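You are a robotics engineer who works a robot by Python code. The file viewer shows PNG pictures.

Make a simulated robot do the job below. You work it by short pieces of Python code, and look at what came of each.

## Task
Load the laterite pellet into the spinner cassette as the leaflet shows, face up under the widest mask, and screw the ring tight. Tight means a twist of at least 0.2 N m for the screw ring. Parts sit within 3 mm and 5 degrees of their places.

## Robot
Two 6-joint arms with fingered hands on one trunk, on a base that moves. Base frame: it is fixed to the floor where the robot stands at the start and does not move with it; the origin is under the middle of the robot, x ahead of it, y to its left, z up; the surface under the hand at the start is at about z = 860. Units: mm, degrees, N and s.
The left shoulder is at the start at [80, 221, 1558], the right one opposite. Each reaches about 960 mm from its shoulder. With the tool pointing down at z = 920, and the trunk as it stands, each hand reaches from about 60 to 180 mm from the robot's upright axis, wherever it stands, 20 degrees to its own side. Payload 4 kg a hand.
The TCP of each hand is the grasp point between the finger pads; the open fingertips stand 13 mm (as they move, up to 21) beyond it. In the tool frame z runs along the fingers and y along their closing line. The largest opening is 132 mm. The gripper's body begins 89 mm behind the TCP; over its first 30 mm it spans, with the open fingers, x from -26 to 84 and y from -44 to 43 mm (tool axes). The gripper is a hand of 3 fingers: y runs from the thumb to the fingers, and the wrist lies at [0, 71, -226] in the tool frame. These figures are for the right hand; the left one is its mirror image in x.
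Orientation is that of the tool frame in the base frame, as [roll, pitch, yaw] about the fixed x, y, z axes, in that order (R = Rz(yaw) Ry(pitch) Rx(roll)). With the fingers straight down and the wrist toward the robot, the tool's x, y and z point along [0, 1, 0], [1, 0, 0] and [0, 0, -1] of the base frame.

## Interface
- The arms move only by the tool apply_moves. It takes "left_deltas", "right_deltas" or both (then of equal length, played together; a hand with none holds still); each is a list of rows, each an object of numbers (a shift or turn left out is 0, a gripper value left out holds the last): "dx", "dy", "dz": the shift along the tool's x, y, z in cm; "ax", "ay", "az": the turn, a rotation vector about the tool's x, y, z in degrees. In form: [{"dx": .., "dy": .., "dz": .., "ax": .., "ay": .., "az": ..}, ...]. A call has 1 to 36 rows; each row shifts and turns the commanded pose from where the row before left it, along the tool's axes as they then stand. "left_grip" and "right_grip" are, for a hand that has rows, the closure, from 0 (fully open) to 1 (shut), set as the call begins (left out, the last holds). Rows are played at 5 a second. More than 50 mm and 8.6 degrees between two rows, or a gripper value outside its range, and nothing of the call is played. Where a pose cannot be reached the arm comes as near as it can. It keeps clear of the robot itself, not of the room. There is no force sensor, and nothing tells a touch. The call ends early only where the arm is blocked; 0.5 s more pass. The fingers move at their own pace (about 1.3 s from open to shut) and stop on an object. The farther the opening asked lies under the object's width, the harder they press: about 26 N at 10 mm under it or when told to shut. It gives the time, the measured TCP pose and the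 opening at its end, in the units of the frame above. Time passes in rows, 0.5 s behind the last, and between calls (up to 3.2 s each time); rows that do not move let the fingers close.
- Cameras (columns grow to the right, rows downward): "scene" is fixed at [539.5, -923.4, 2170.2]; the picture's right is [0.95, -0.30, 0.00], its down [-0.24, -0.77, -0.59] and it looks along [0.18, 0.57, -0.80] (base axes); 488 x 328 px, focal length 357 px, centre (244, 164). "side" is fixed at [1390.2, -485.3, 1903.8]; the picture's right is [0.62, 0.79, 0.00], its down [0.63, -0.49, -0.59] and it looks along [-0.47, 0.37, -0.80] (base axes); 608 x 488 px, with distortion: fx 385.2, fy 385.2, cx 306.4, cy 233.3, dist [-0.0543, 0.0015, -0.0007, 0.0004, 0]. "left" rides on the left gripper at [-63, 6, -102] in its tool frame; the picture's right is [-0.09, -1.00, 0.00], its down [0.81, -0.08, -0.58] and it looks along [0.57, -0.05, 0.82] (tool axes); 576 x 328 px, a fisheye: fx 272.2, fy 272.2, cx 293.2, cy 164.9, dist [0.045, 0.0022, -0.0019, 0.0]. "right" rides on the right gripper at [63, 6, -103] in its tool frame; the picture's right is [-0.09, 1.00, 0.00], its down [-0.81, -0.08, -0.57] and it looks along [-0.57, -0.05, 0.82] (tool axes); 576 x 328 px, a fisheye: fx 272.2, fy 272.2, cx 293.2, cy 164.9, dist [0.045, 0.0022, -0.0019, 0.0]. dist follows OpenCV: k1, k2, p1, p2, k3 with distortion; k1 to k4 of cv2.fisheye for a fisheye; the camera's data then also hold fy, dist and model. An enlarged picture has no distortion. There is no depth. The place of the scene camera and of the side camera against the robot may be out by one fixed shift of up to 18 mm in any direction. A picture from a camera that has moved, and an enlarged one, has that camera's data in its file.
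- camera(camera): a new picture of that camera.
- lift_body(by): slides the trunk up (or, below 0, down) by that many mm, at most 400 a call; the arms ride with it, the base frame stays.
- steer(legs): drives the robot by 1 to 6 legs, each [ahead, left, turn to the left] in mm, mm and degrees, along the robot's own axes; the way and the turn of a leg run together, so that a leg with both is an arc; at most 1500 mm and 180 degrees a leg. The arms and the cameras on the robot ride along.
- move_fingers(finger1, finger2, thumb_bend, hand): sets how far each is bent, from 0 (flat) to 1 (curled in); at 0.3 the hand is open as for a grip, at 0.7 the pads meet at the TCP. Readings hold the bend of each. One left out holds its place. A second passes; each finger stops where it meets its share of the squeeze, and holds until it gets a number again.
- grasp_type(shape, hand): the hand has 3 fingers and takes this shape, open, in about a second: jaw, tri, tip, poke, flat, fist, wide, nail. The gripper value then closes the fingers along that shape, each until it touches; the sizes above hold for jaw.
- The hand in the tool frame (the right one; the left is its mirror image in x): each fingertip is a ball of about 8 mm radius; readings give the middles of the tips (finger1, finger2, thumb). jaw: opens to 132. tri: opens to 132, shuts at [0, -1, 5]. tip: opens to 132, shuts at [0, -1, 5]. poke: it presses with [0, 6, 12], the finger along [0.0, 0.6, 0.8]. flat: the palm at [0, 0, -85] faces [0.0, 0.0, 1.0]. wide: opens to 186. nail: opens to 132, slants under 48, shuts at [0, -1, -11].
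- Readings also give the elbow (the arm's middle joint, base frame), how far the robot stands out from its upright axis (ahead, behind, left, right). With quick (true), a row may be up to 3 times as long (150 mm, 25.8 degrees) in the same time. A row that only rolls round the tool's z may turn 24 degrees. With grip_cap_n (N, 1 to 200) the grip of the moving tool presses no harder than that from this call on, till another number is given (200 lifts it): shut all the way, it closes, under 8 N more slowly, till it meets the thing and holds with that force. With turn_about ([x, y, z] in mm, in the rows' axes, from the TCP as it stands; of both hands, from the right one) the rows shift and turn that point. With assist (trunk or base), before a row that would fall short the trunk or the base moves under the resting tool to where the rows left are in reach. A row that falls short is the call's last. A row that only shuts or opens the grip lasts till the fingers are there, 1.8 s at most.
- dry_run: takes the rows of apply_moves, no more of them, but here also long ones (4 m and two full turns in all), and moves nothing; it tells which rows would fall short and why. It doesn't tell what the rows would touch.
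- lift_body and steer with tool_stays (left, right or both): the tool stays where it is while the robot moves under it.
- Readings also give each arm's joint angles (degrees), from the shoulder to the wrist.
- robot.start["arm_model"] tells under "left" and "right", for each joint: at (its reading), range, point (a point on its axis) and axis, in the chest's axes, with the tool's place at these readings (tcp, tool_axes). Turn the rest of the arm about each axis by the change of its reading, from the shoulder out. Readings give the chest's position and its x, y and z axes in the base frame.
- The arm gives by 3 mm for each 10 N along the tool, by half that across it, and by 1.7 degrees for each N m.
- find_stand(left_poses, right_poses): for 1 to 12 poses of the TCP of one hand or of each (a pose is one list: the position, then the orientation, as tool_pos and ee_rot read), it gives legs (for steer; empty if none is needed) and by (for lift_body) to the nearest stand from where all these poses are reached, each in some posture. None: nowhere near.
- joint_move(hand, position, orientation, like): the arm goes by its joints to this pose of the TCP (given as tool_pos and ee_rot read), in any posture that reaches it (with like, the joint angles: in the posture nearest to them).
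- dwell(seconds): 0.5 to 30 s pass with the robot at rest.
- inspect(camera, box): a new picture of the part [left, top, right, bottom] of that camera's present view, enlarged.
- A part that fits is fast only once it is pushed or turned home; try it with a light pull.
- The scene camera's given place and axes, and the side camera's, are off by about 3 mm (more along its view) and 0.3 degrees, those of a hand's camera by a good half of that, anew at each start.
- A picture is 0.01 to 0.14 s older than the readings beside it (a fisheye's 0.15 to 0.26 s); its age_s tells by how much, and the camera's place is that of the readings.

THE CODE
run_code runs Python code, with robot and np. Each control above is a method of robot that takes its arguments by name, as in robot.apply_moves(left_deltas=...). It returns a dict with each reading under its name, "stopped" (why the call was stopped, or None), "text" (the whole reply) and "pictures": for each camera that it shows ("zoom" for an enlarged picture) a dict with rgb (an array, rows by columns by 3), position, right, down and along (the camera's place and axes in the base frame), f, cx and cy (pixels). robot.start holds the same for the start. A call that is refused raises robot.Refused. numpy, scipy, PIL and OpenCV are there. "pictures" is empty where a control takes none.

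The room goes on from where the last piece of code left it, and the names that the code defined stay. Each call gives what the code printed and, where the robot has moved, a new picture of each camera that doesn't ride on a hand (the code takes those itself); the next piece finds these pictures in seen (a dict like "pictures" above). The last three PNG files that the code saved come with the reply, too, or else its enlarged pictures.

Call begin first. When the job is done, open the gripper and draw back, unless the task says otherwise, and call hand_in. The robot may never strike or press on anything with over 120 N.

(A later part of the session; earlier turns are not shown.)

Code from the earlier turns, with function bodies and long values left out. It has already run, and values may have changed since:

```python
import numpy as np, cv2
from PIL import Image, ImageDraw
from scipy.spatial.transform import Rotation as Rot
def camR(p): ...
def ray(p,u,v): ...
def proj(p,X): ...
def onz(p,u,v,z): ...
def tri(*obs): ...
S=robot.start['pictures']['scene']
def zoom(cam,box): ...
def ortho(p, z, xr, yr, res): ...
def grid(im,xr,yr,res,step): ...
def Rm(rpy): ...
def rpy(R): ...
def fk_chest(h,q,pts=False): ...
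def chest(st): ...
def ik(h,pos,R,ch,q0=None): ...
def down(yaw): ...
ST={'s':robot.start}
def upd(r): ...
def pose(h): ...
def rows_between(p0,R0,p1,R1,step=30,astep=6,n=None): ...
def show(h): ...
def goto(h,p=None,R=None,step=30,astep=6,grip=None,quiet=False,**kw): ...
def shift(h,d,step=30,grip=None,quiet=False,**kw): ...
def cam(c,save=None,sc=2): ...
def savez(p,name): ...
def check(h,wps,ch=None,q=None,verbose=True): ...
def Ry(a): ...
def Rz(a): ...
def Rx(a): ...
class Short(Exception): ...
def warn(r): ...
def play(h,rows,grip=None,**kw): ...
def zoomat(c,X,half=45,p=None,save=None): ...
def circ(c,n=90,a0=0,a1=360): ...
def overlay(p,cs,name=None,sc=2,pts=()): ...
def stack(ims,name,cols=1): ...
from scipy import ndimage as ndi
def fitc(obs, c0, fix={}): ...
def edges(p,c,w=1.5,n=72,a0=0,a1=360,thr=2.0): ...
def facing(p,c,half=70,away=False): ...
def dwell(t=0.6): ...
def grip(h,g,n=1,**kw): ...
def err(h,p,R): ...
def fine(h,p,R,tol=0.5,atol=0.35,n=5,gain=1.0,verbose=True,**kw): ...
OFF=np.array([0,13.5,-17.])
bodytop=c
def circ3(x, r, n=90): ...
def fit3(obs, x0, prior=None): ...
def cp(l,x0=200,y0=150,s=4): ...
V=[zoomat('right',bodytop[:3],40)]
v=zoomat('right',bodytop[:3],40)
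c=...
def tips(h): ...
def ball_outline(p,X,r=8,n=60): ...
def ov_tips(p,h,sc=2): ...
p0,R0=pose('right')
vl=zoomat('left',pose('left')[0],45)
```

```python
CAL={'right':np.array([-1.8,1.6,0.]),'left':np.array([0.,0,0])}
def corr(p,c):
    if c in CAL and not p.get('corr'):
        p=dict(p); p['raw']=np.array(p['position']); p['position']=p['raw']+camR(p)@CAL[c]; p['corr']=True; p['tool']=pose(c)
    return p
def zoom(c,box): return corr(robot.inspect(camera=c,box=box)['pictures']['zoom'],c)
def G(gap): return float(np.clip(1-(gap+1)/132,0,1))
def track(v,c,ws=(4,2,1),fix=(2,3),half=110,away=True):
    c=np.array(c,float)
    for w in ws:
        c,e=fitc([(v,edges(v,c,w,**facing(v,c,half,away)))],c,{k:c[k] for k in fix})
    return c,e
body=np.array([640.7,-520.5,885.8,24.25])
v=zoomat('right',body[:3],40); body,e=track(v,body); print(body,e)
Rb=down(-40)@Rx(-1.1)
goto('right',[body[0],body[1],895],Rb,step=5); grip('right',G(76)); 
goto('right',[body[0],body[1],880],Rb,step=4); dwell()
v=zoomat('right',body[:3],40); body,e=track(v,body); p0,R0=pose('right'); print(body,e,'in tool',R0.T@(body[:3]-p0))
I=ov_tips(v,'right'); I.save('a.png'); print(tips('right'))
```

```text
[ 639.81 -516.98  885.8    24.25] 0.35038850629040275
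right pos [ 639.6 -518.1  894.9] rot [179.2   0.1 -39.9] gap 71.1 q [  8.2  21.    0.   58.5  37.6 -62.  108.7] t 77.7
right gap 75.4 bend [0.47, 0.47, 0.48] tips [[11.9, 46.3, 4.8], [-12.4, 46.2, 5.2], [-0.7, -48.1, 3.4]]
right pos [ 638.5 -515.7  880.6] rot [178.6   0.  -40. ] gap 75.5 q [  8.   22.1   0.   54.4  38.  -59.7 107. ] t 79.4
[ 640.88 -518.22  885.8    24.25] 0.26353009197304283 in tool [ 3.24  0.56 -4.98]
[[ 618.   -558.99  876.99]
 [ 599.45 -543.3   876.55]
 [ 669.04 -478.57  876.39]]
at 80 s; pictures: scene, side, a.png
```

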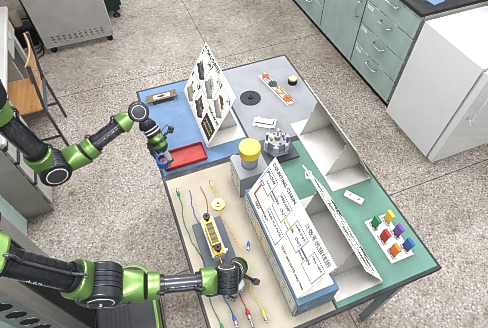

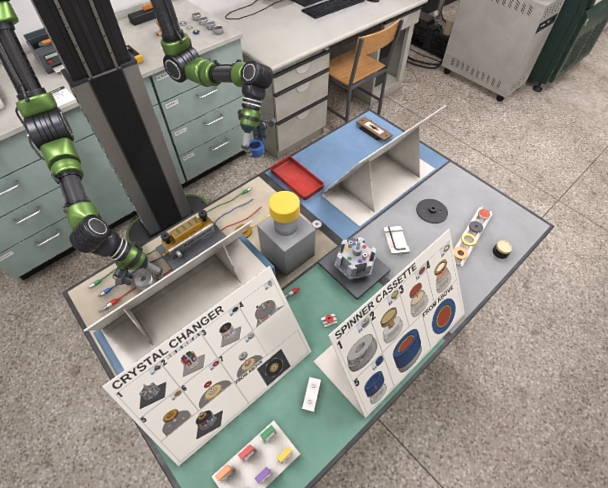

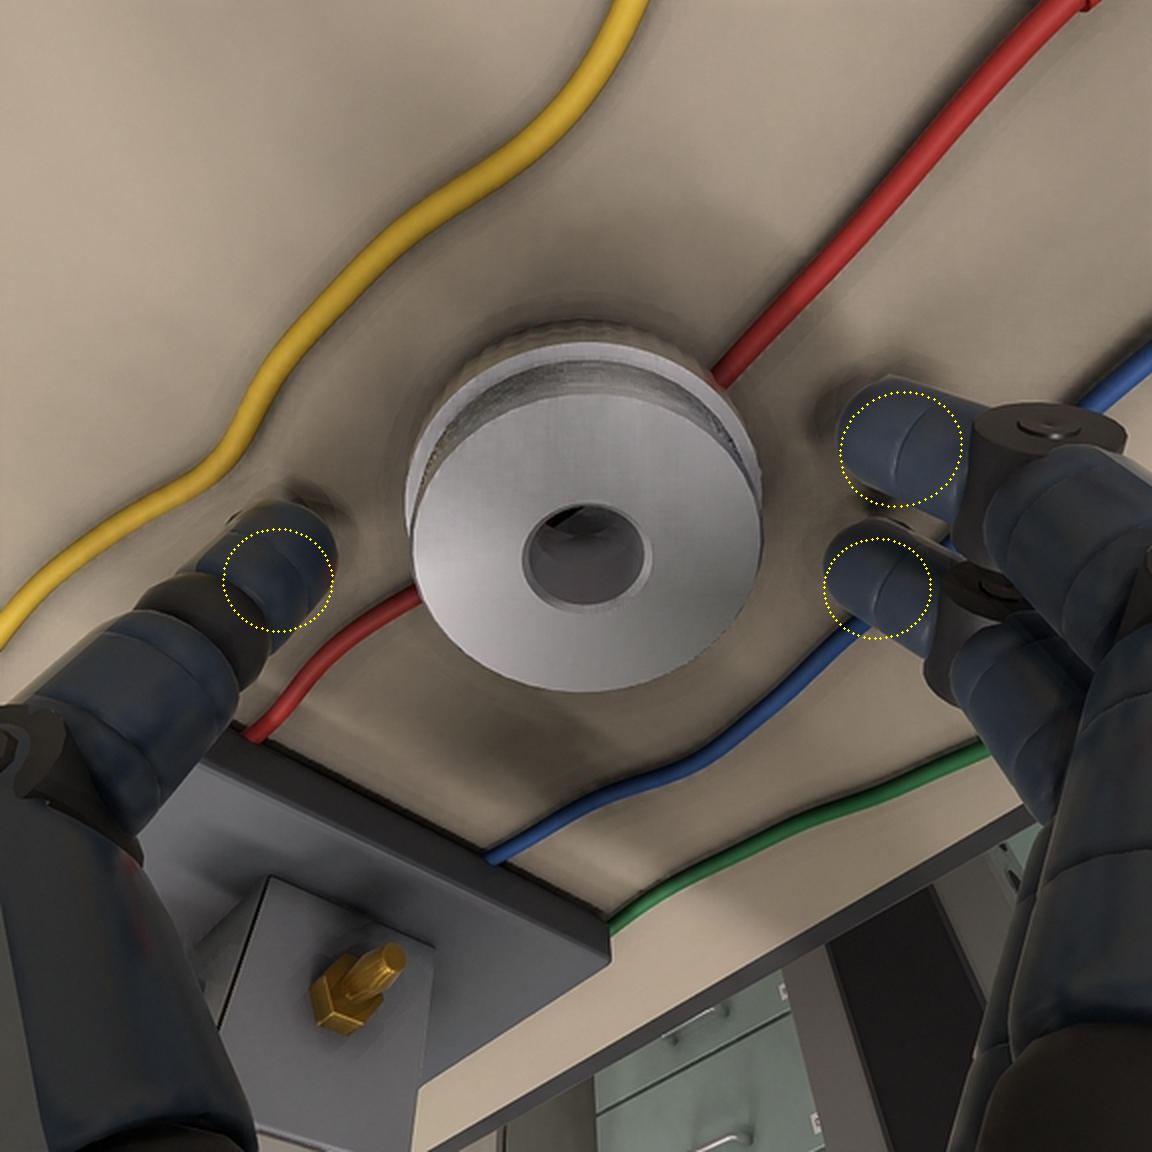

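```python
def rel(p,h):
    p0,R0=pose(h); return R0.T@(p.get('raw',p['position'])-p0), R0.T@camR(p)
t,Rr=rel(v,'right'); print(t); np.set_printoptions(precision=4); print(Rr)
t,Rr=rel(robot.camera(camera='right')['pictures']['right'],'right'); print(t); print(Rr)
t,Rr=rel(robot.camera(camera='left')['pictures']['left'],'left'); print(t); print(Rr)
print(ST['s']['text'])
np.set_printoptions(precision=2)
```

```text
[  65.32    5.54 -100.89]
[[-0.0935 -0.8142 -0.5731]
 [ 0.9956 -0.0767 -0.0535]
 [-0.0003 -0.5756  0.8178]]
[  65.3207    5.5422 -100.8922]
[[-0.0935 -0.8142 -0.5731]
 [ 0.9956 -0.0767 -0.0535]
 [-0.0003 -0.5756  0.8178]]
[ -62.6306    5.7967 -101.2011]
[[-0.0918  0.8153  0.5717]
 [-0.9958 -0.0765 -0.0509]
 [ 0.0022 -0.574   0.8189]]
time: 80.0
left_tool_pos: [491.2, 4.5, 1021.2]
left_ee_rot: [-179.9, 0.1, -150.0]
left_finger_gap: 52.1
left_shape: jaw
left_bend: [0.54, 0.55, 0.54]
left_fingertips: [[-11.6, 34.2, 5.7], [12.3, 32.7, 5.2], [0.6, -35.3, 3.7]]
left_joint angles: [18.9, -0.7, 0.0, 107.8, 39.3, -95.8, 109.3]
left_elbow: [131.2, -44.8, 1184.2]
right_tool_pos: [638.7, -515.8, 880.8]
right_ee_rot: [178.8, -0.1, -40.0]
right_finger_gap: 75.5
right_shape: jaw
right_bend: [0.47, 0.47, 0.48]
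right_fingertips: [[11.9, 46.3, 4.8], [-12.4, 46.2, 5.2], [-0.7, -48.1, 3.4]]
right_joint angles: [8.0, 22.1, 0.0, 54.4, 38.0, -59.6, 107.0]
right_elbow: [274.0, -521.9, 1223.1]
trunk travel left (down, up): [-811.0, 29.0]
robot x, y, heading: [19.0, -271.0, -0.3]
stands out: [692.0, 290.0, 403.0, 355.0]
chest position: [23.6, -275.9, 1558.4]
chest axes: [[1.0, -0.003, -0.0024], [0.003, 1.0, -0.0001], [0.0024, 0.0001, 1.0]]
at 80 s; pictures: none, as the robot has not moved
```

```python
EXT={'right':(np.array([63,6,-102.5]),np.array([[-0.0935,-0.8142,-0.5731],[0.9956,-0.0767,-0.0535],[-0.0003,-0.5756,0.8178]])),
     'left':(np.array([-63,6,-102.5]),np.array([[-0.0935,0.8142,0.5731],[-0.9956,-0.0767,-0.0535],[0.0003,-0.5756,0.8178]]))}
CAL={'right':np.array([-2.5,1.1,0.]),'left':np.array([0.,0,0])}
LOG={'left':[],'right':[]}
def orth(M): U,_,Vt=np.linalg.svd(M); return U@Vt
def bestpose(h,p):
    # average of the tool reading and the pose implied by the camera's data
    t,Rc=EXT[h]; p1,R1=pose(h); R2=camR(p)@Rc.T; R=orth(R1+R2); p2=np.array(p['position'])-R@t
    LOG[h].append(np.r_[R.T@(np.array(p['position'])-p1),np.degrees(Rot.from_matrix(R1.T@R2).as_rotvec())])
    return (p1+p2)/2,R
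def corr(p,c):
    if c in CAL and not p.get('corr'):
        p0,R0=bestpose(c,p); t,Rc=EXT[c]; p=dict(p); p['raw']=np.array(p['position']); p['rawR']=camR(p)
        M=R0@Rc; p['position']=p0+R0@(t+Rc@CAL[c]); p['right'],p['down'],p['along']=M.T; p['corr']=True; p['tool']=(p0,R0)
    return p
def intool(p,X): p0,R0=p['tool']; return R0.T@(np.array(X[:3])-p0)
def ov_tips(p,h,sc=2,I=None):
    I=I or Image.fromarray(p['rgb']).resize((p['rgb'].shape[1]*sc,p['rgb'].shape[0]*sc),Image.LANCZOS); d=ImageDraw.Draw(I)
    p0,R0=p['tool']; T=np.array(ST['s'][h+'_fingertips']); T[:,0]=np.round(T[:,0]/12)*12
    if ST['s'][h+'_shape']=='jaw': T[:,2]=[5.2,5.2,3.9]
    for t in T:
        for u,w in (proj(p,ball_outline(p,p0+R0@t))+.5)*sc: d.ellipse([u-1,w-1,u+1,w+1],fill=(255,255,0))
    return I
v=zoomat('right',body[:3],35); body,e=track(v,body); print(body,e,intool(v,body))
ov_tips(v,'right').save('a.png')
vl=zoomat('left',pose('left')[0],35); ov_tips(vl,'left').save('b.png')
```

```text
[ 640.21 -517.13  885.8    24.25] 0.32427133357696497 [ 0.86  0.39 -5.8 ]
at 80 s; pictures: a.png, b.png
```

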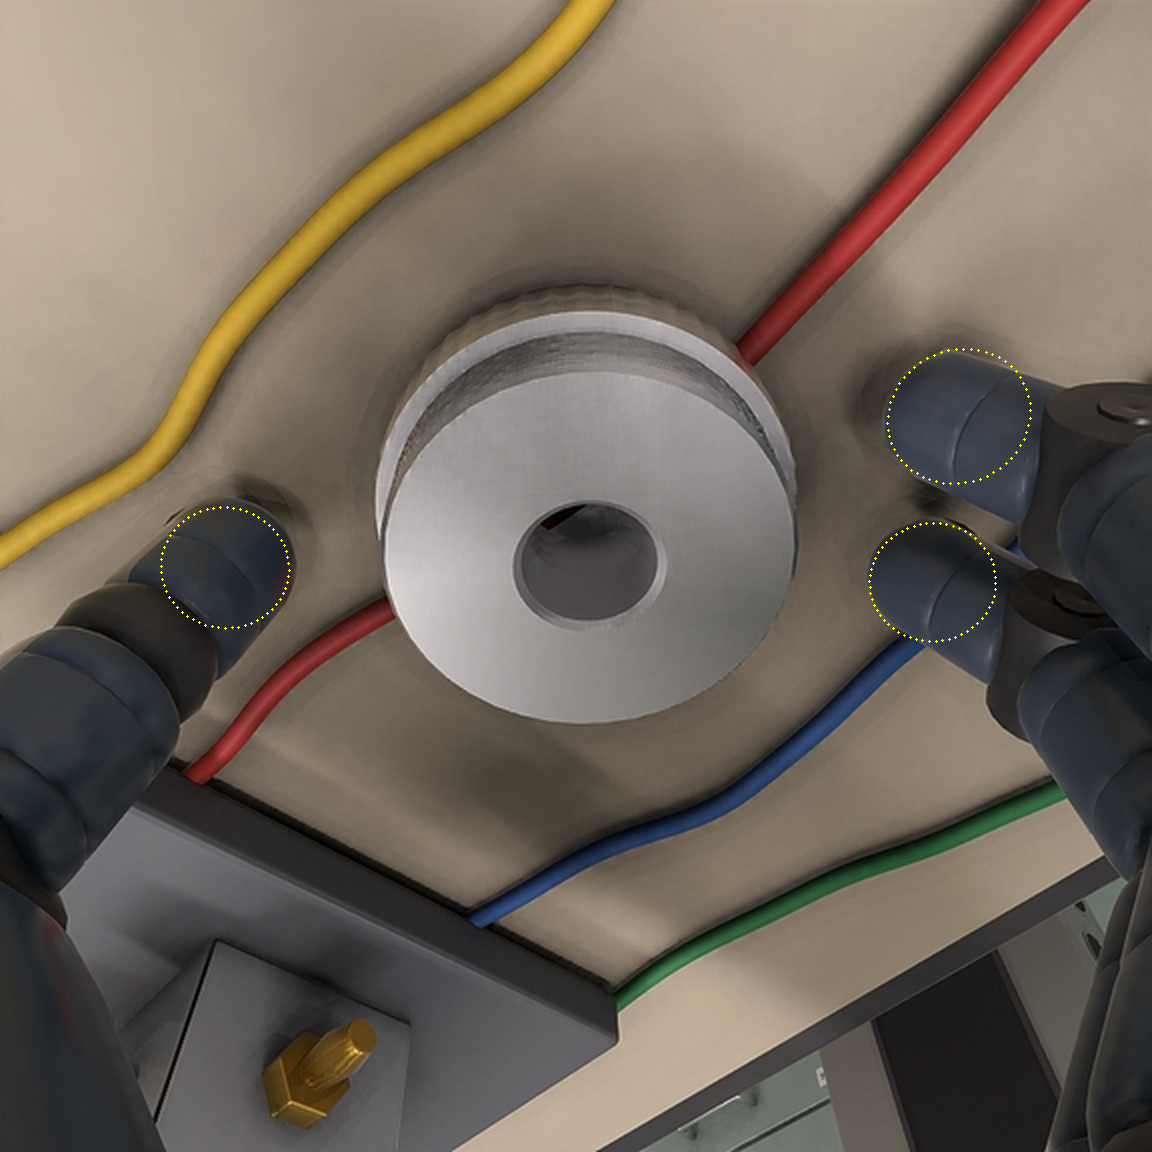

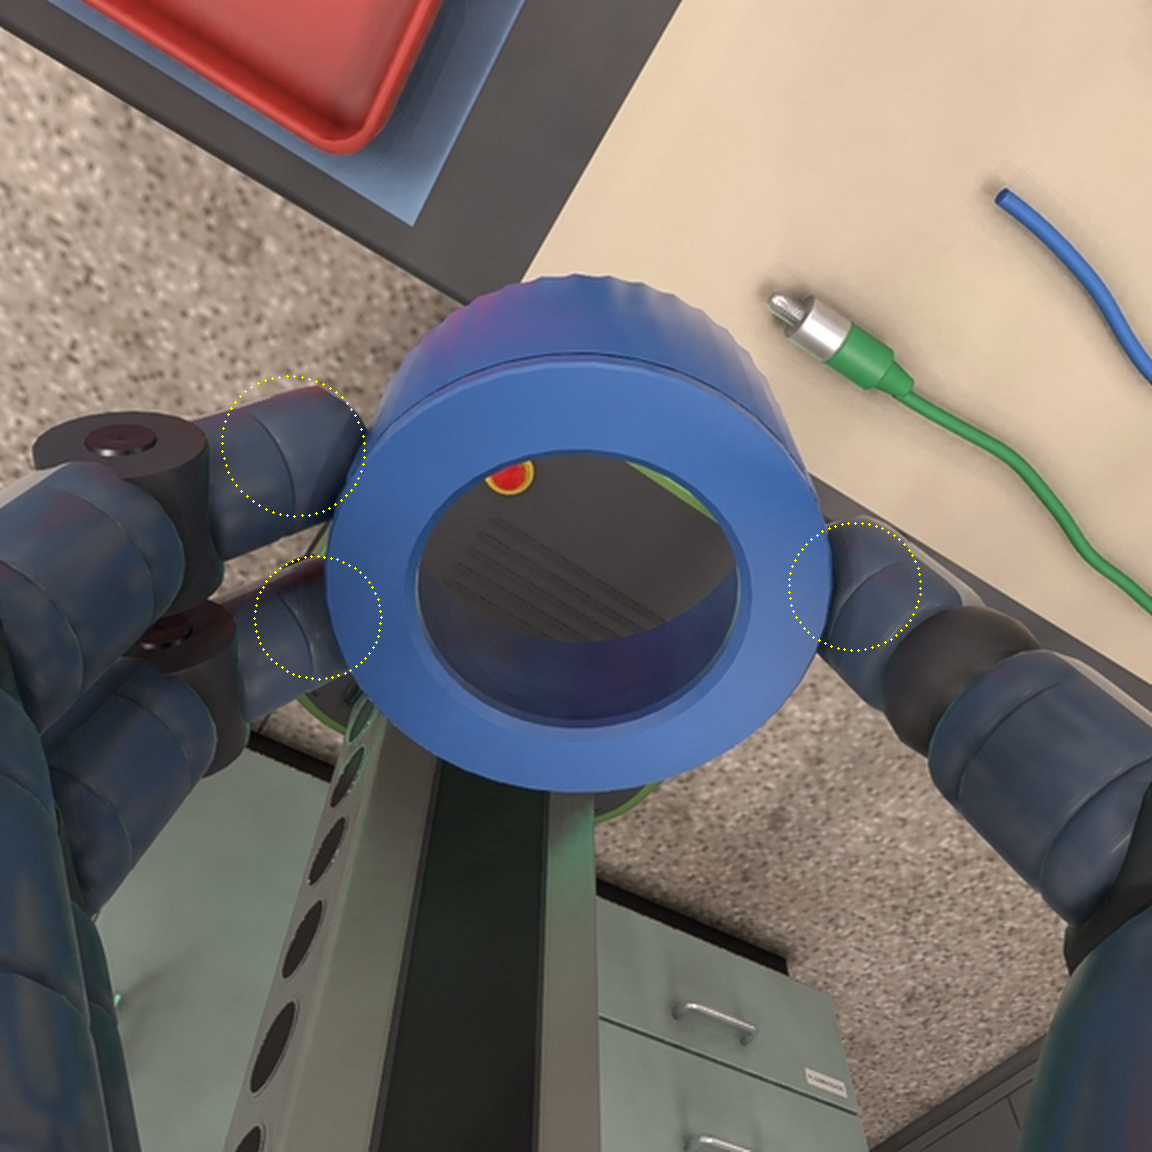

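```python
def tmove(h,d=(0,0,0),a=(0,0,0),step=2,astep=4,grip=None,settle=2,**kw):
    d=np.array(d,float); a=np.array(a,float)
    R1=Rot.from_rotvec(np.radians(a)).as_matrix()
    return play(h,rows_between(np.zeros(3),np.eye(3),d,R1,step,astep)+[{}]*settle,grip,**kw)
tmove('right',[0.9,0,6]); show('right')
v=zoomat('right',body[:3],35); body,e=track(v,body); print(body,e,intool(v,body))
grip('right',G(43),grip_cap_n=20); dwell()
v1=zoomat('right',body[:3],35); b1,e=track(v1,body); print(b1,e,intool(v1,b1))
tmove('right',[0,0,-12],step=3); show('right')
v2=zoomat('right',body[:3]+[0,0,12],35); print(ST['s']['right_fingertips'])
dwell(6); v3=zoomat('right',body[:3]+[0,0,12],35); print(ST['s']['right_fingertips'])
stack([ov_tips(x,'right',1) for x in (v,v1,v2,v3)],'a.png',2)
```

```text
right pos [ 639.6 -518.2  875.5] rot [178.9  -0.1 -40. ] gap 75.7 q [  8.2  22.6   0.   52.5  38.8 -58.6 105.7] t 81.2
[ 640.26 -517.45  885.8    24.25] 0.3553869326757842 [  0.22  -0.51 -11.63]
right gap 48.8 bend [0.56, 0.56, 0.54] tips [[12.0, 30.3, 6.2], [-12.2, 32.3, 5.0], [-0.1, -33.4, 3.9]]
[ 640.03 -519.01  885.8    24.25] 0.20089696738773397 [  0.59   0.41 -12.71]
right pos [ 639.9 -519.1  886.3] rot [178.8  -0.1 -40.1] gap 48.5 q [  8.2  21.9   0.   56.   37.6 -60.7 107.7] t 84.5
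[[12.0, 30.3, 6.2], [-12.2, 32.3, 5.0], [-0.5, -33.0, 4.1]]
[[12.0, 30.3, 6.2], [-12.2, 32.3, 5.0], [-0.5, -33.0, 4.1]]
at 91 s; pictures: scene, side, a.png
```

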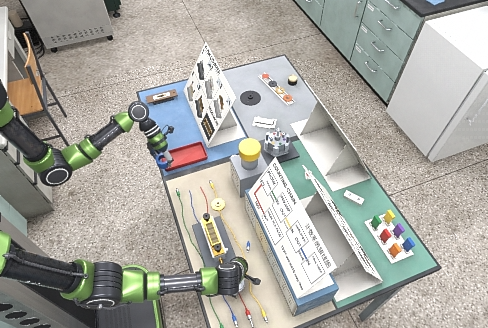

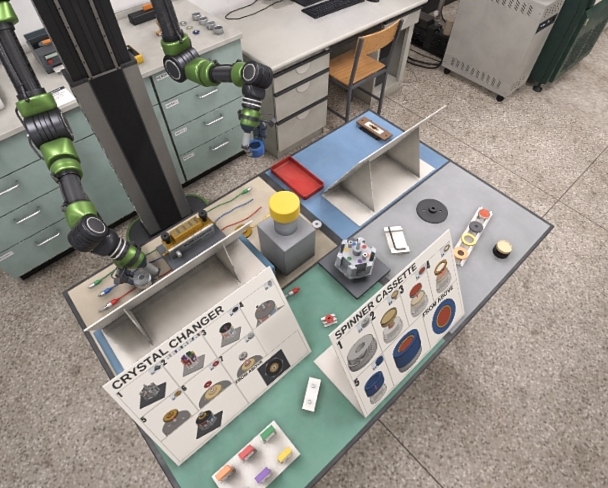

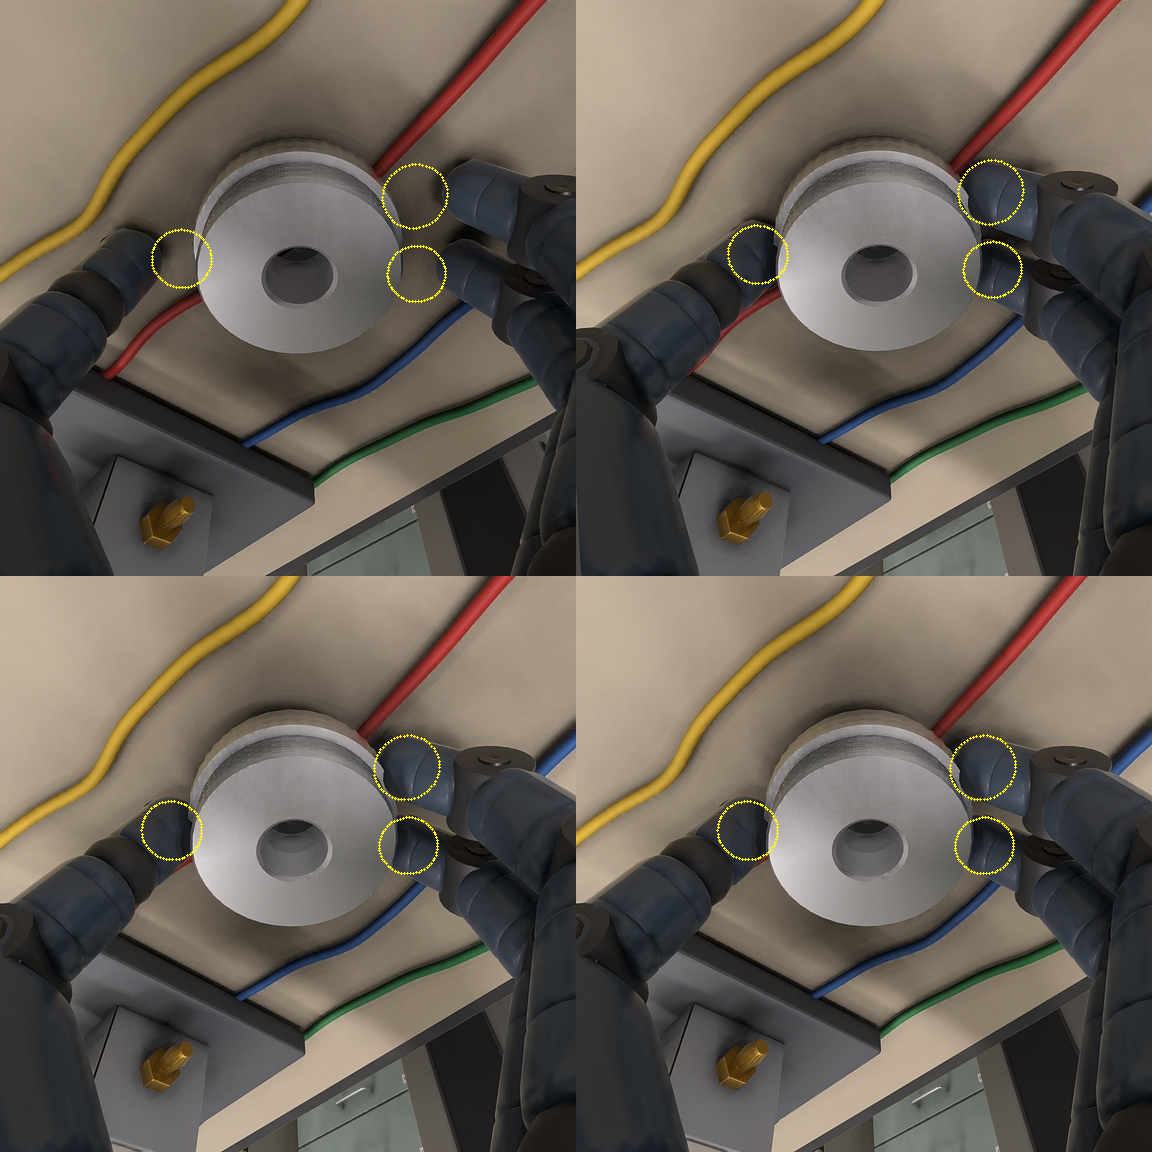

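```python
def inhand(h,half=35,z=0):
    p0,R0=pose(h); return zoomat(h,p0+R0@np.array([0,0,z]),half)
shift('right',[0,-10,150],step=20)
goto('right',[440,-500,1040],down(-40),step=25)
dwell(); savez(inhand('right'),'c.png')
za=zoom('scene',[0,0,150,180]); savez(za,'a.png')
zb=zoom('side',[300,0,608,200]); savez(zb,'b.png')
```

```text
right pos [ 640.9 -526.6 1034.7] rot [178.8  -0.2 -40.1] gap 48.4 q [  9.2  19.4   0.   84.7  32.8 -82.8 122.7] t 92.7
right pos [ 440.5 -502.6 1038.2] rot [179.9  -0.1 -40.1] gap 48.4 q [ 11.2 -11.2   0.  121.3  34.2 -88.3 124.4] t 95.0
at 96 s; pictures: scene, side, c.png, a.png, b.png
```

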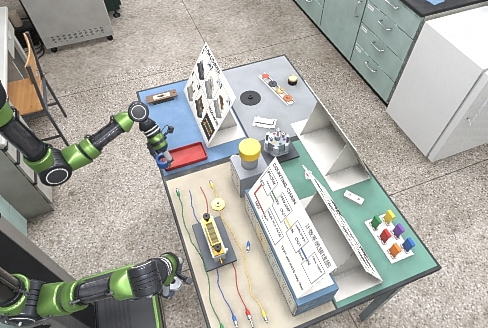

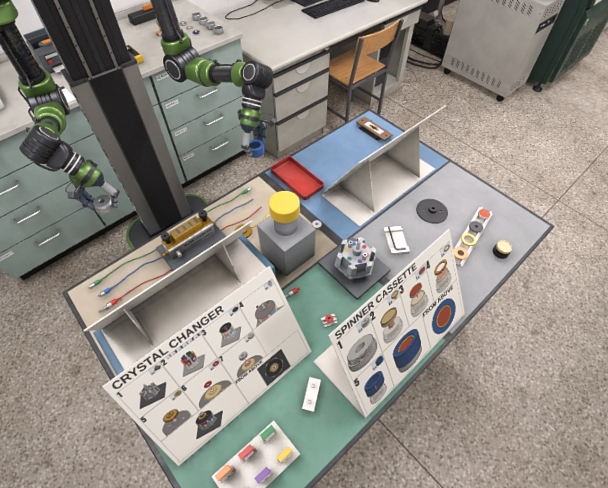

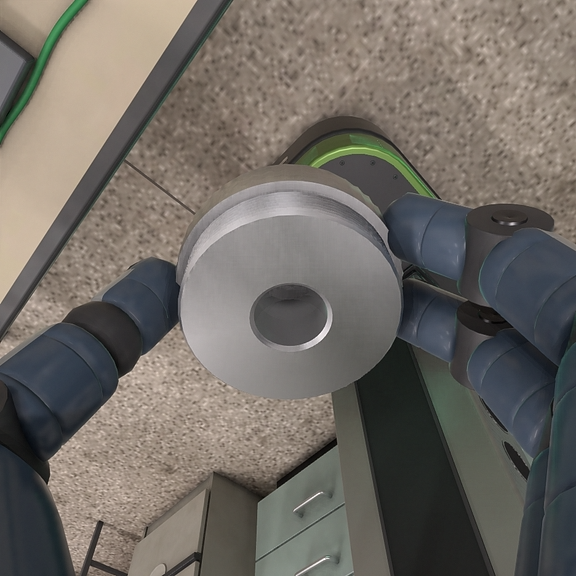

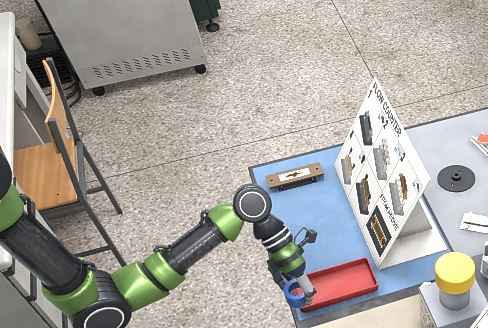

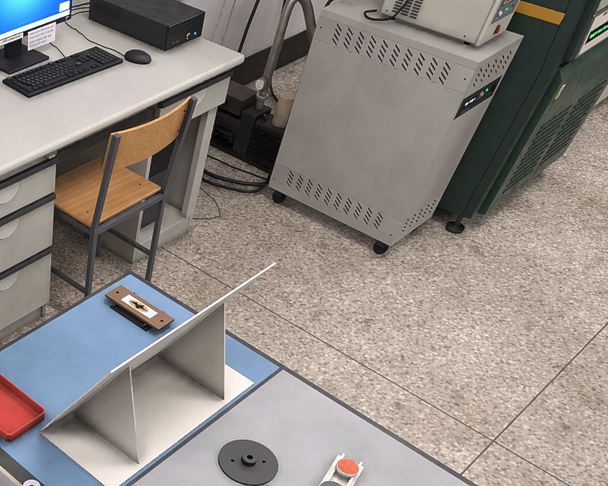

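```python
for n,uv in [('chair1',(121,212)),('chair2',(121,266)),('chillerL',(98,94)),('chillerR',(201,72))]: print(n,onz(za,*uv,17)+OFF)
print('chair back top',tri((za,50,59),(zb,195,98)))
print('desk drawers',onz(zb,45,318,17)+OFF, 'desk top corner',onz(zb,243,58,770)+OFF)
def tp(p):
    # the picture with its camera in the tool frame
    p0,R0=p['tool']; q=dict(p); q['position']=R0.T@(p['position']-p0); q['right'],q['down'],q['along']=(R0.T@camR(p)).T; return q
def edges3(p,x,r,dz=0,w=1.5,n=90,thr=2.0,sel=None):
    im=ndi.gaussian_filter(p['rgb'].astype(float),(1,1,0)); out=[]
    nn=Rot.from_rotvec(np.radians([x[3],x[4],0])).as_matrix()[:,2]; x=np.array(x,float); x[:3]+=nn*dz
    UV=np.stack([proj(p,circ3(x,r+o,n)) for o in np.linspace(-w,w,41)],1)
    for k,uv in enumerate(UV):
        if sel is not None and not sel(k*360/n): continue
        if uv.min()<2 or uv[:,0].max()>im.shape[1]-3 or uv[:,1].max()>im.shape[0]-3: continue
        prof=np.stack([ndi.map_coordinates(im[...,k],[uv[:,1],uv[:,0]],order=1) for k in range(3)],1)
        g=np.linalg.norm(np.gradient(prof,axis=0),axis=1)/np.linalg.norm(uv[1]-uv[0]); i=np.argmax(g)
        if 0<i<40 and g[i]>thr: out.append(uv[i])
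    return np.array(out)
def track3(p,x,r,ws=(3,1.5,.8),sel=None):
    for w in ws: x,e=fit3([(p,edges3(p,x,r,0,w,sel=sel),r,0)],x)
    return x,e
for v in (v3,inhand('right')): print('body in hand',track3(tp(v),[0.5,0.5,-12,0,0],24.25))
print('ring in hand',track3(tp(inhand('left')),[0,0,-7,0,0],29.2))
```

```text
chair1 [-240.72 1524.53    0.  ]
chair2 [-247.04 1192.12    0.  ]
chillerL [-341.1  2473.46    0.  ]
chillerR [ 203.88 2508.48    0.  ]
chair back top (array([-187.01, 1502.23,  800.55]), array([3.36, 3.36]))
desk drawers [-366.1  1066.53    0.  ] desk top corner [-343.44 1942.99  753.  ]
body in hand (array([  1.09,   0.36, -12.67,   0.98,   0.15]), 0.12315239802572875)
body in hand (array([  1.01,   0.33, -12.74,   1.16,  -0.02]), 0.3014949765287196)
ring in hand (array([-0.41, -0.2 , -6.31,  0.19,  0.6 ]), 0.19812570770077603)
at 96 s; pictures: 197_zoom.png, 199_zoom.png
```

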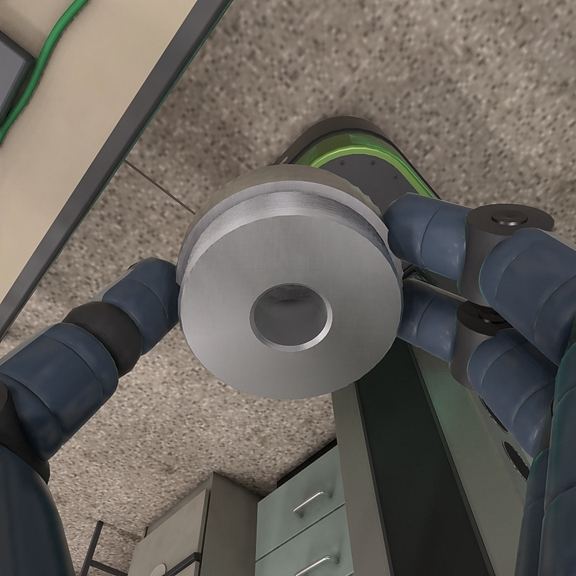

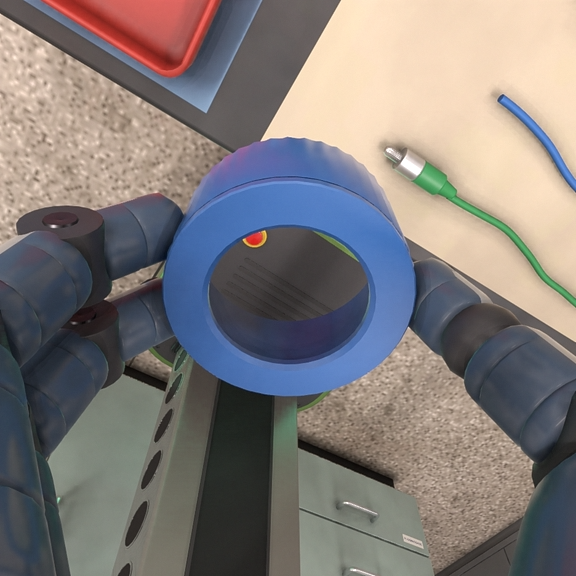

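```python
zc=zoom('side',[200,0,420,180]); savez(zc,'a.png')
zd=zoom('side',[90,150,250,290]); savez(zd,'b.png')
pl=cam('left','c.png')
```

```text
at 96 s; pictures: a.png, b.png, c.png
```

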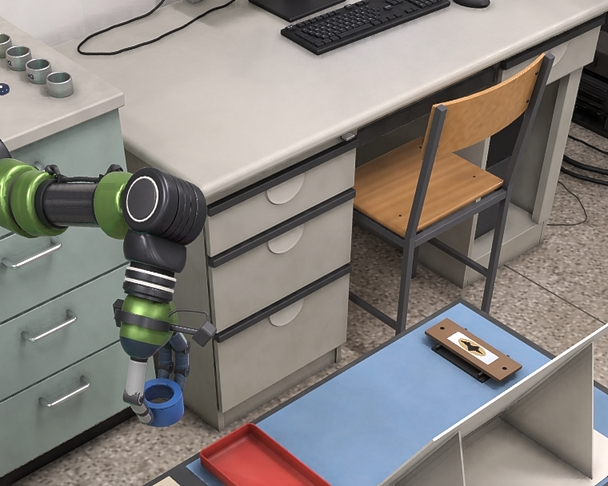

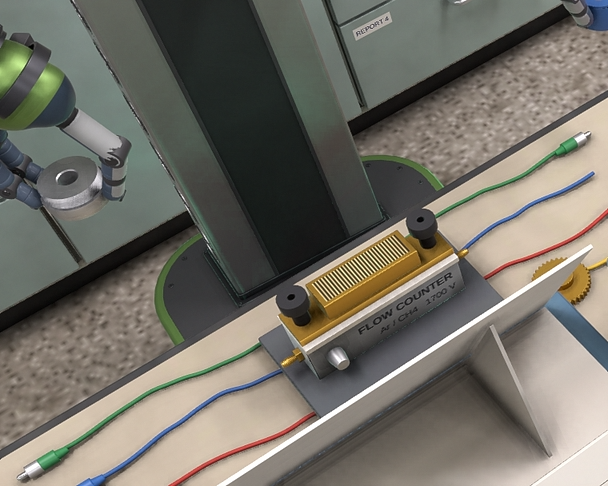

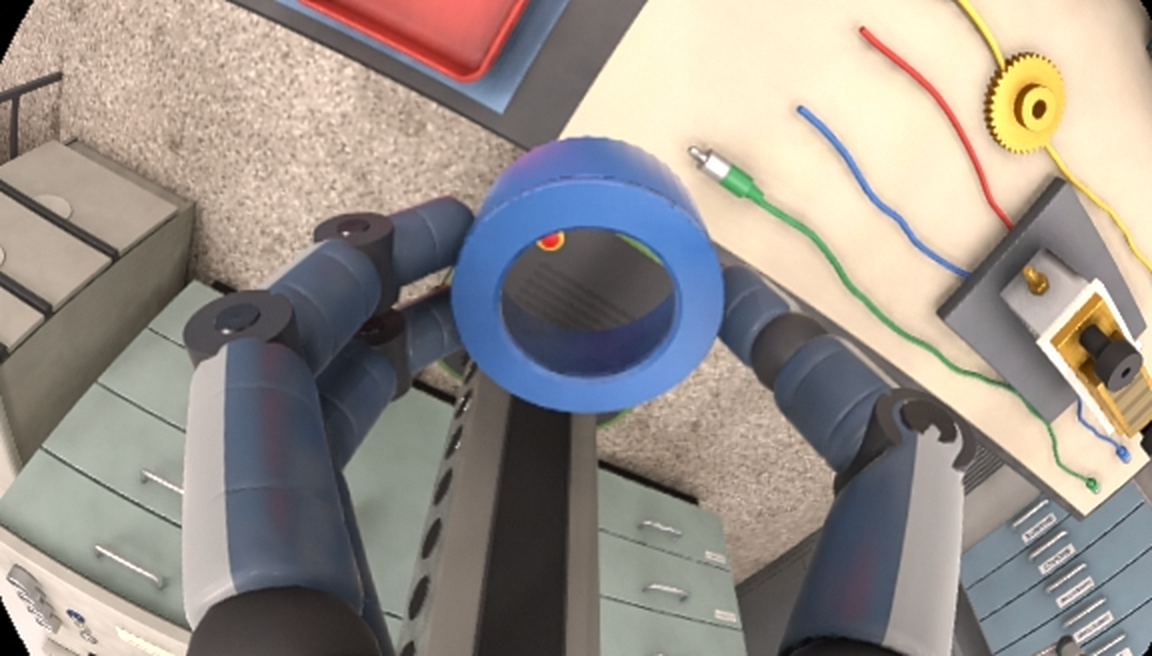

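```python
for n,uv,z in [('desk foot near',(222,431),17),('desk foot 2',(338,362),17),('desk foot far',(542,245),17),('desk top near',(203,203),767),('desk top far',(606,8),767),('chair leg far',(485,312),17)]: print(n,onz(zc,*uv,z)+OFF)
for n,uv in [('desk foot near',(194,203)),('chair near',(62,75))]: print(n,onz(pl,uv[0]/2,uv[1]/2,0))
# base outline from the start scene picture
zs=S
for uv in [(128,220),(141,232),(150,275),(150,300),(130,315),(85,326),(55,312),(50,280),(80,238)]: print(uv,onz(S,*uv,217)+OFF)
Image.fromarray(S['rgb']).crop((20,200,180,328)).resize((960,768),Image.LANCZOS).save('a.png')
ze=zoom('scene',[310,240,488,328]); savez(ze,'b.png')
```

```text
desk foot near [-349.11  635.74    0.  ]
desk foot 2 [-378.53 1067.19    0.  ]
desk foot far [-423.33 1955.6     0.  ]
desk top near [-228.53  555.52  750.  ]
desk top far [-332.92 1883.84  750.  ]
chair leg far [-285.33 1565.09    0.  ]
desk foot near [-352.21  625.32    0.  ]
chair near [-224.17 1146.74    0.  ]
(128, 220) [172.68 275.34 200.  ]
(141, 232) [237.24 171.19 200.  ]
(150, 275) [ 248.84 -104.62  200.  ]
(150, 300) [ 228.34 -238.95  200.  ]
(130, 315) [ 117.96 -283.14  200.  ]
(85, 326) [-107.11 -267.55  200.  ]
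(55, 312) [-252.76 -150.17  200.  ]
(50, 280) [-278.63   33.38  200.  ]
(80, 238) [-111.36  241.13  200.  ]
at 96 s; pictures: a.png, b.png
```

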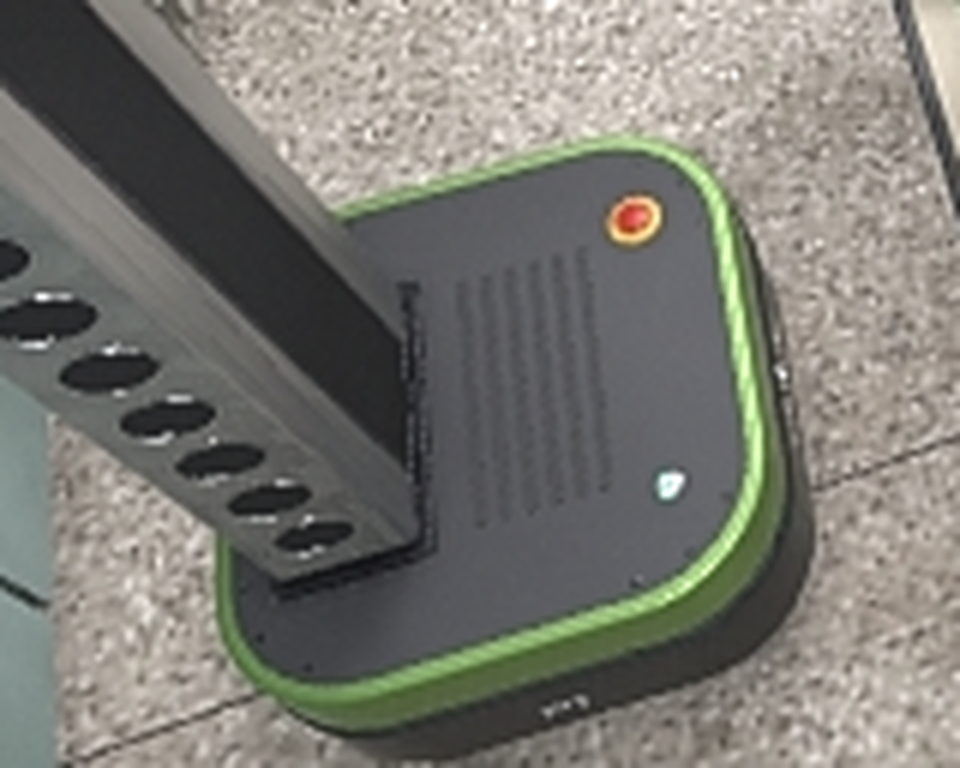

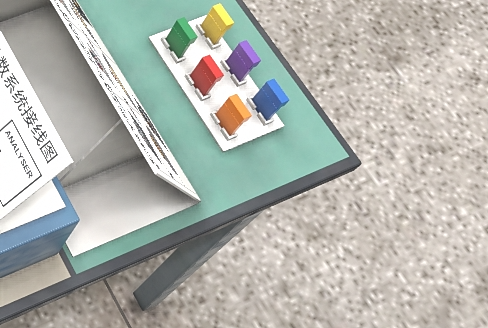

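```python
def base(): return np.array(ST['s']['robot x, y, heading'],float)
def drive(x,y,hd=None):
    b=base(); d=Rz(-b[2])[:2,:2]@(np.array([x,y])-b[:2]); t=0 if hd is None else hd-b[2]
    if abs(t)>0.01 and np.linalg.norm(d)>1: legs=[[float(d[0]),float(d[1]),0],[0,0,float(t)]]
    else: legs=[[float(d[0]),float(d[1]),float(t)]]
    r=upd(robot.steer(legs=legs)); print('base',base(),r['stands out'],'t',r['time']); warn(r); return r
goto('left',[440,-30,1030],down(215),step=20)
drive(115,50)
drive(110,550)
print('body in hand',track3(tp(inhand('right')),[0.5,0.5,-12,0,0],24.25))
print('ring in hand',track3(tp(inhand('left')),[0,0,-7,0,0],29.2))
pl=cam('left','a.png'); pr=cam('right','b.png')
```

```text
left pos [ 439.8  -30.9 1028.6] rot [ 179.7    0.2 -145. ] gap 52.1 q [ 15.4 -10.2   0.  118.7  37.1 -92.1 116.5] t 97.6
base [114.7  55.7   0.2] [494.0, 290.0, 365.0, 337.0] t 100.4
base [111.4 555.6  -0. ] [493.0, 290.0, 367.0, 336.0] t 103.3
body in hand (array([  1.24,   0.5 , -13.03,   1.19,   0.9 ]), 0.21255268876529643)
ring in hand (array([-0.46, -0.24, -5.99,  0.21,  1.4 ]), 0.16570284773558527)
at 103 s; pictures: scene, side, a.png, b.png
```

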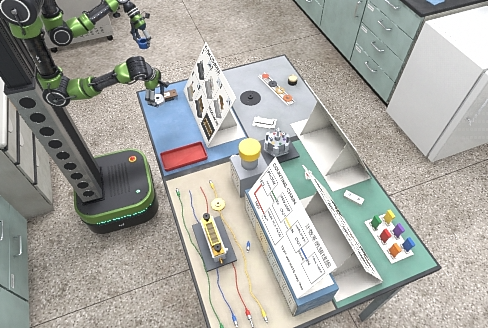

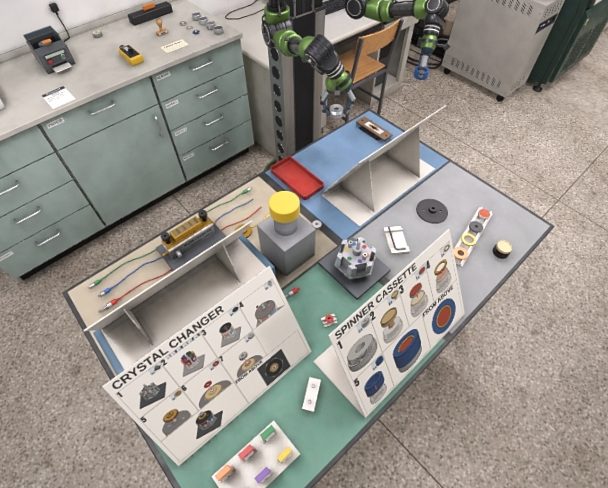

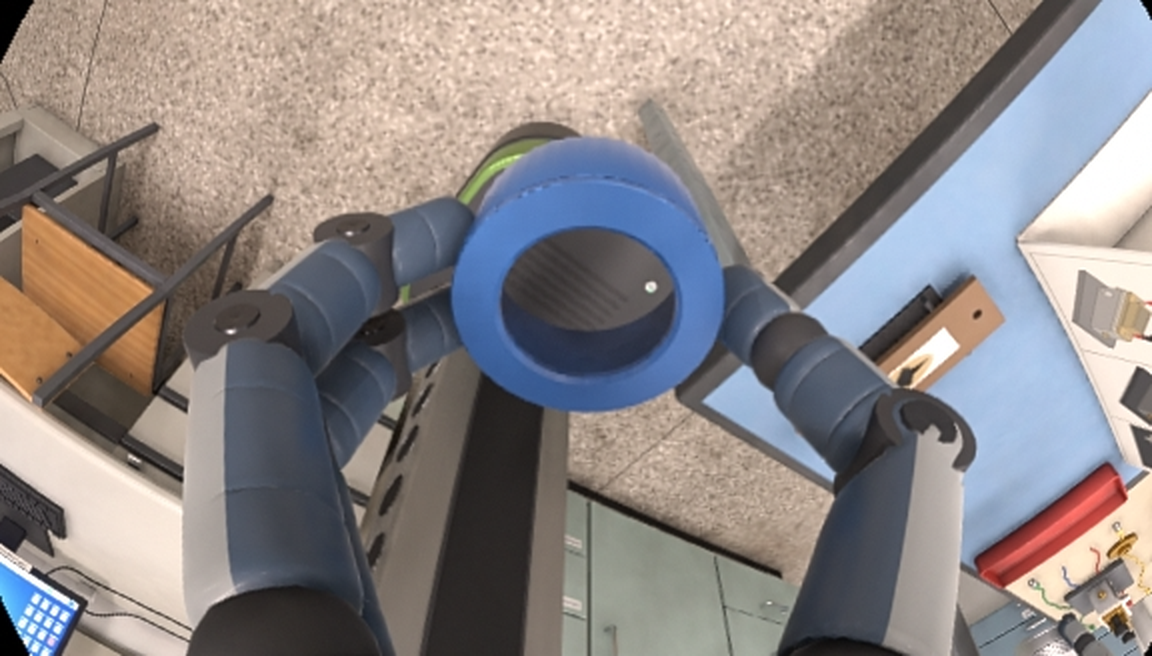

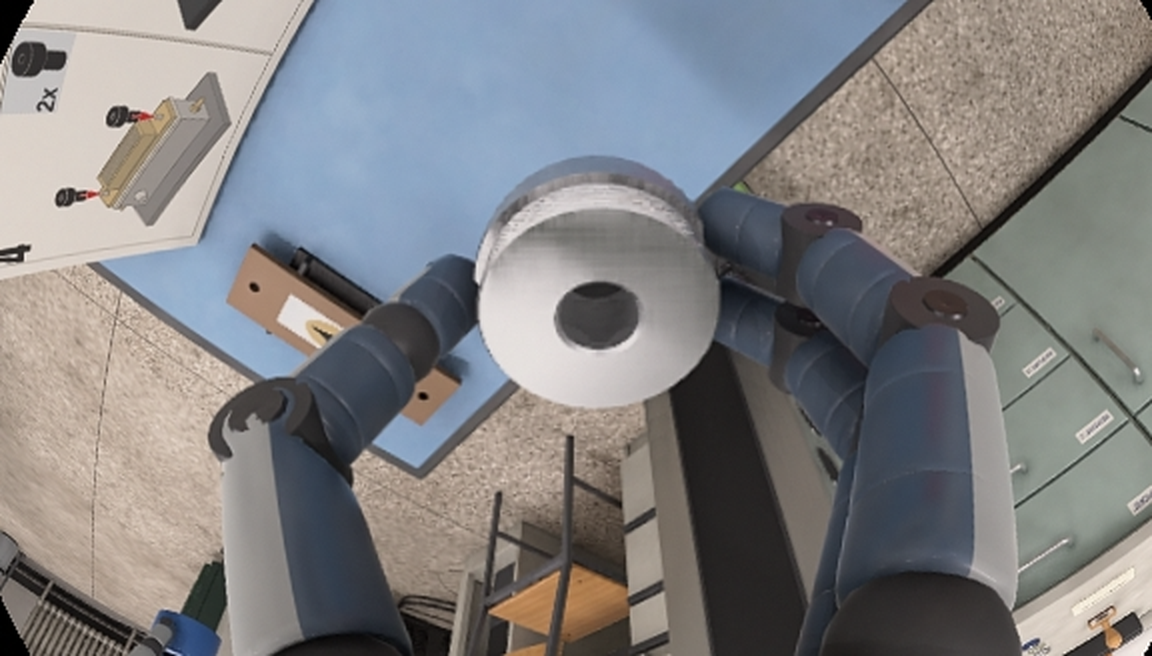

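```python
print('leg',onz(pl,325,52,0),'chair',onz(pl,136,99,0))
drive(135,790)
drive(300,1060)
drive(800,1300)
drive(1130,1300,-86.5)
print('body in hand',track3(tp(inhand('right')),[0.5,0.5,-12,0,0],24.25))
print('ring in hand',track3(tp(inhand('left')),[0,0,-7,0,0],29.2))
show('left');show('right')
pl=cam('left','a.png'); pr=cam('right','b.png')
```

```text
leg [486.97 600.48   0.  ] chair [-223.47 1157.83    0.  ]
base [130.3 783.7  -0.3] [493.0, 290.0, 360.0, 343.0] t 105.3
base [ 306.7 1059.4    0.2] [494.0, 290.0, 365.0, 337.0] t 108.0
base [ 806.1 1301.8    0.2] [494.0, 290.0, 366.0, 337.0] t 111.2
base [1117.9 1294.2  -86.7] [493.0, 290.0, 364.0, 339.0] t 117.2
body in hand (array([  1.44,   0.34, -12.88,   0.95,   0.6 ]), 0.2633362386033421)
ring in hand (array([-0.78, -0.16, -5.86,  0.5 ,  1.57]), 0.2757696802380008)
left pos [1391.2  893.4 1028. ] rot [179.8   0.1 128.5] gap 52.1 q [ 15.5 -10.2   0.  118.7  37.1 -92.1 116.5] t 117.2
right pos [ 921.5  862.3 1039.1] rot [ 179.9   -0.1 -126.5] gap 48.4 q [ 11.2 -11.1   0.  121.2  34.3 -88.4 124.4] t 117.2
at 117 s; pictures: scene, side, a.png, b.png
```

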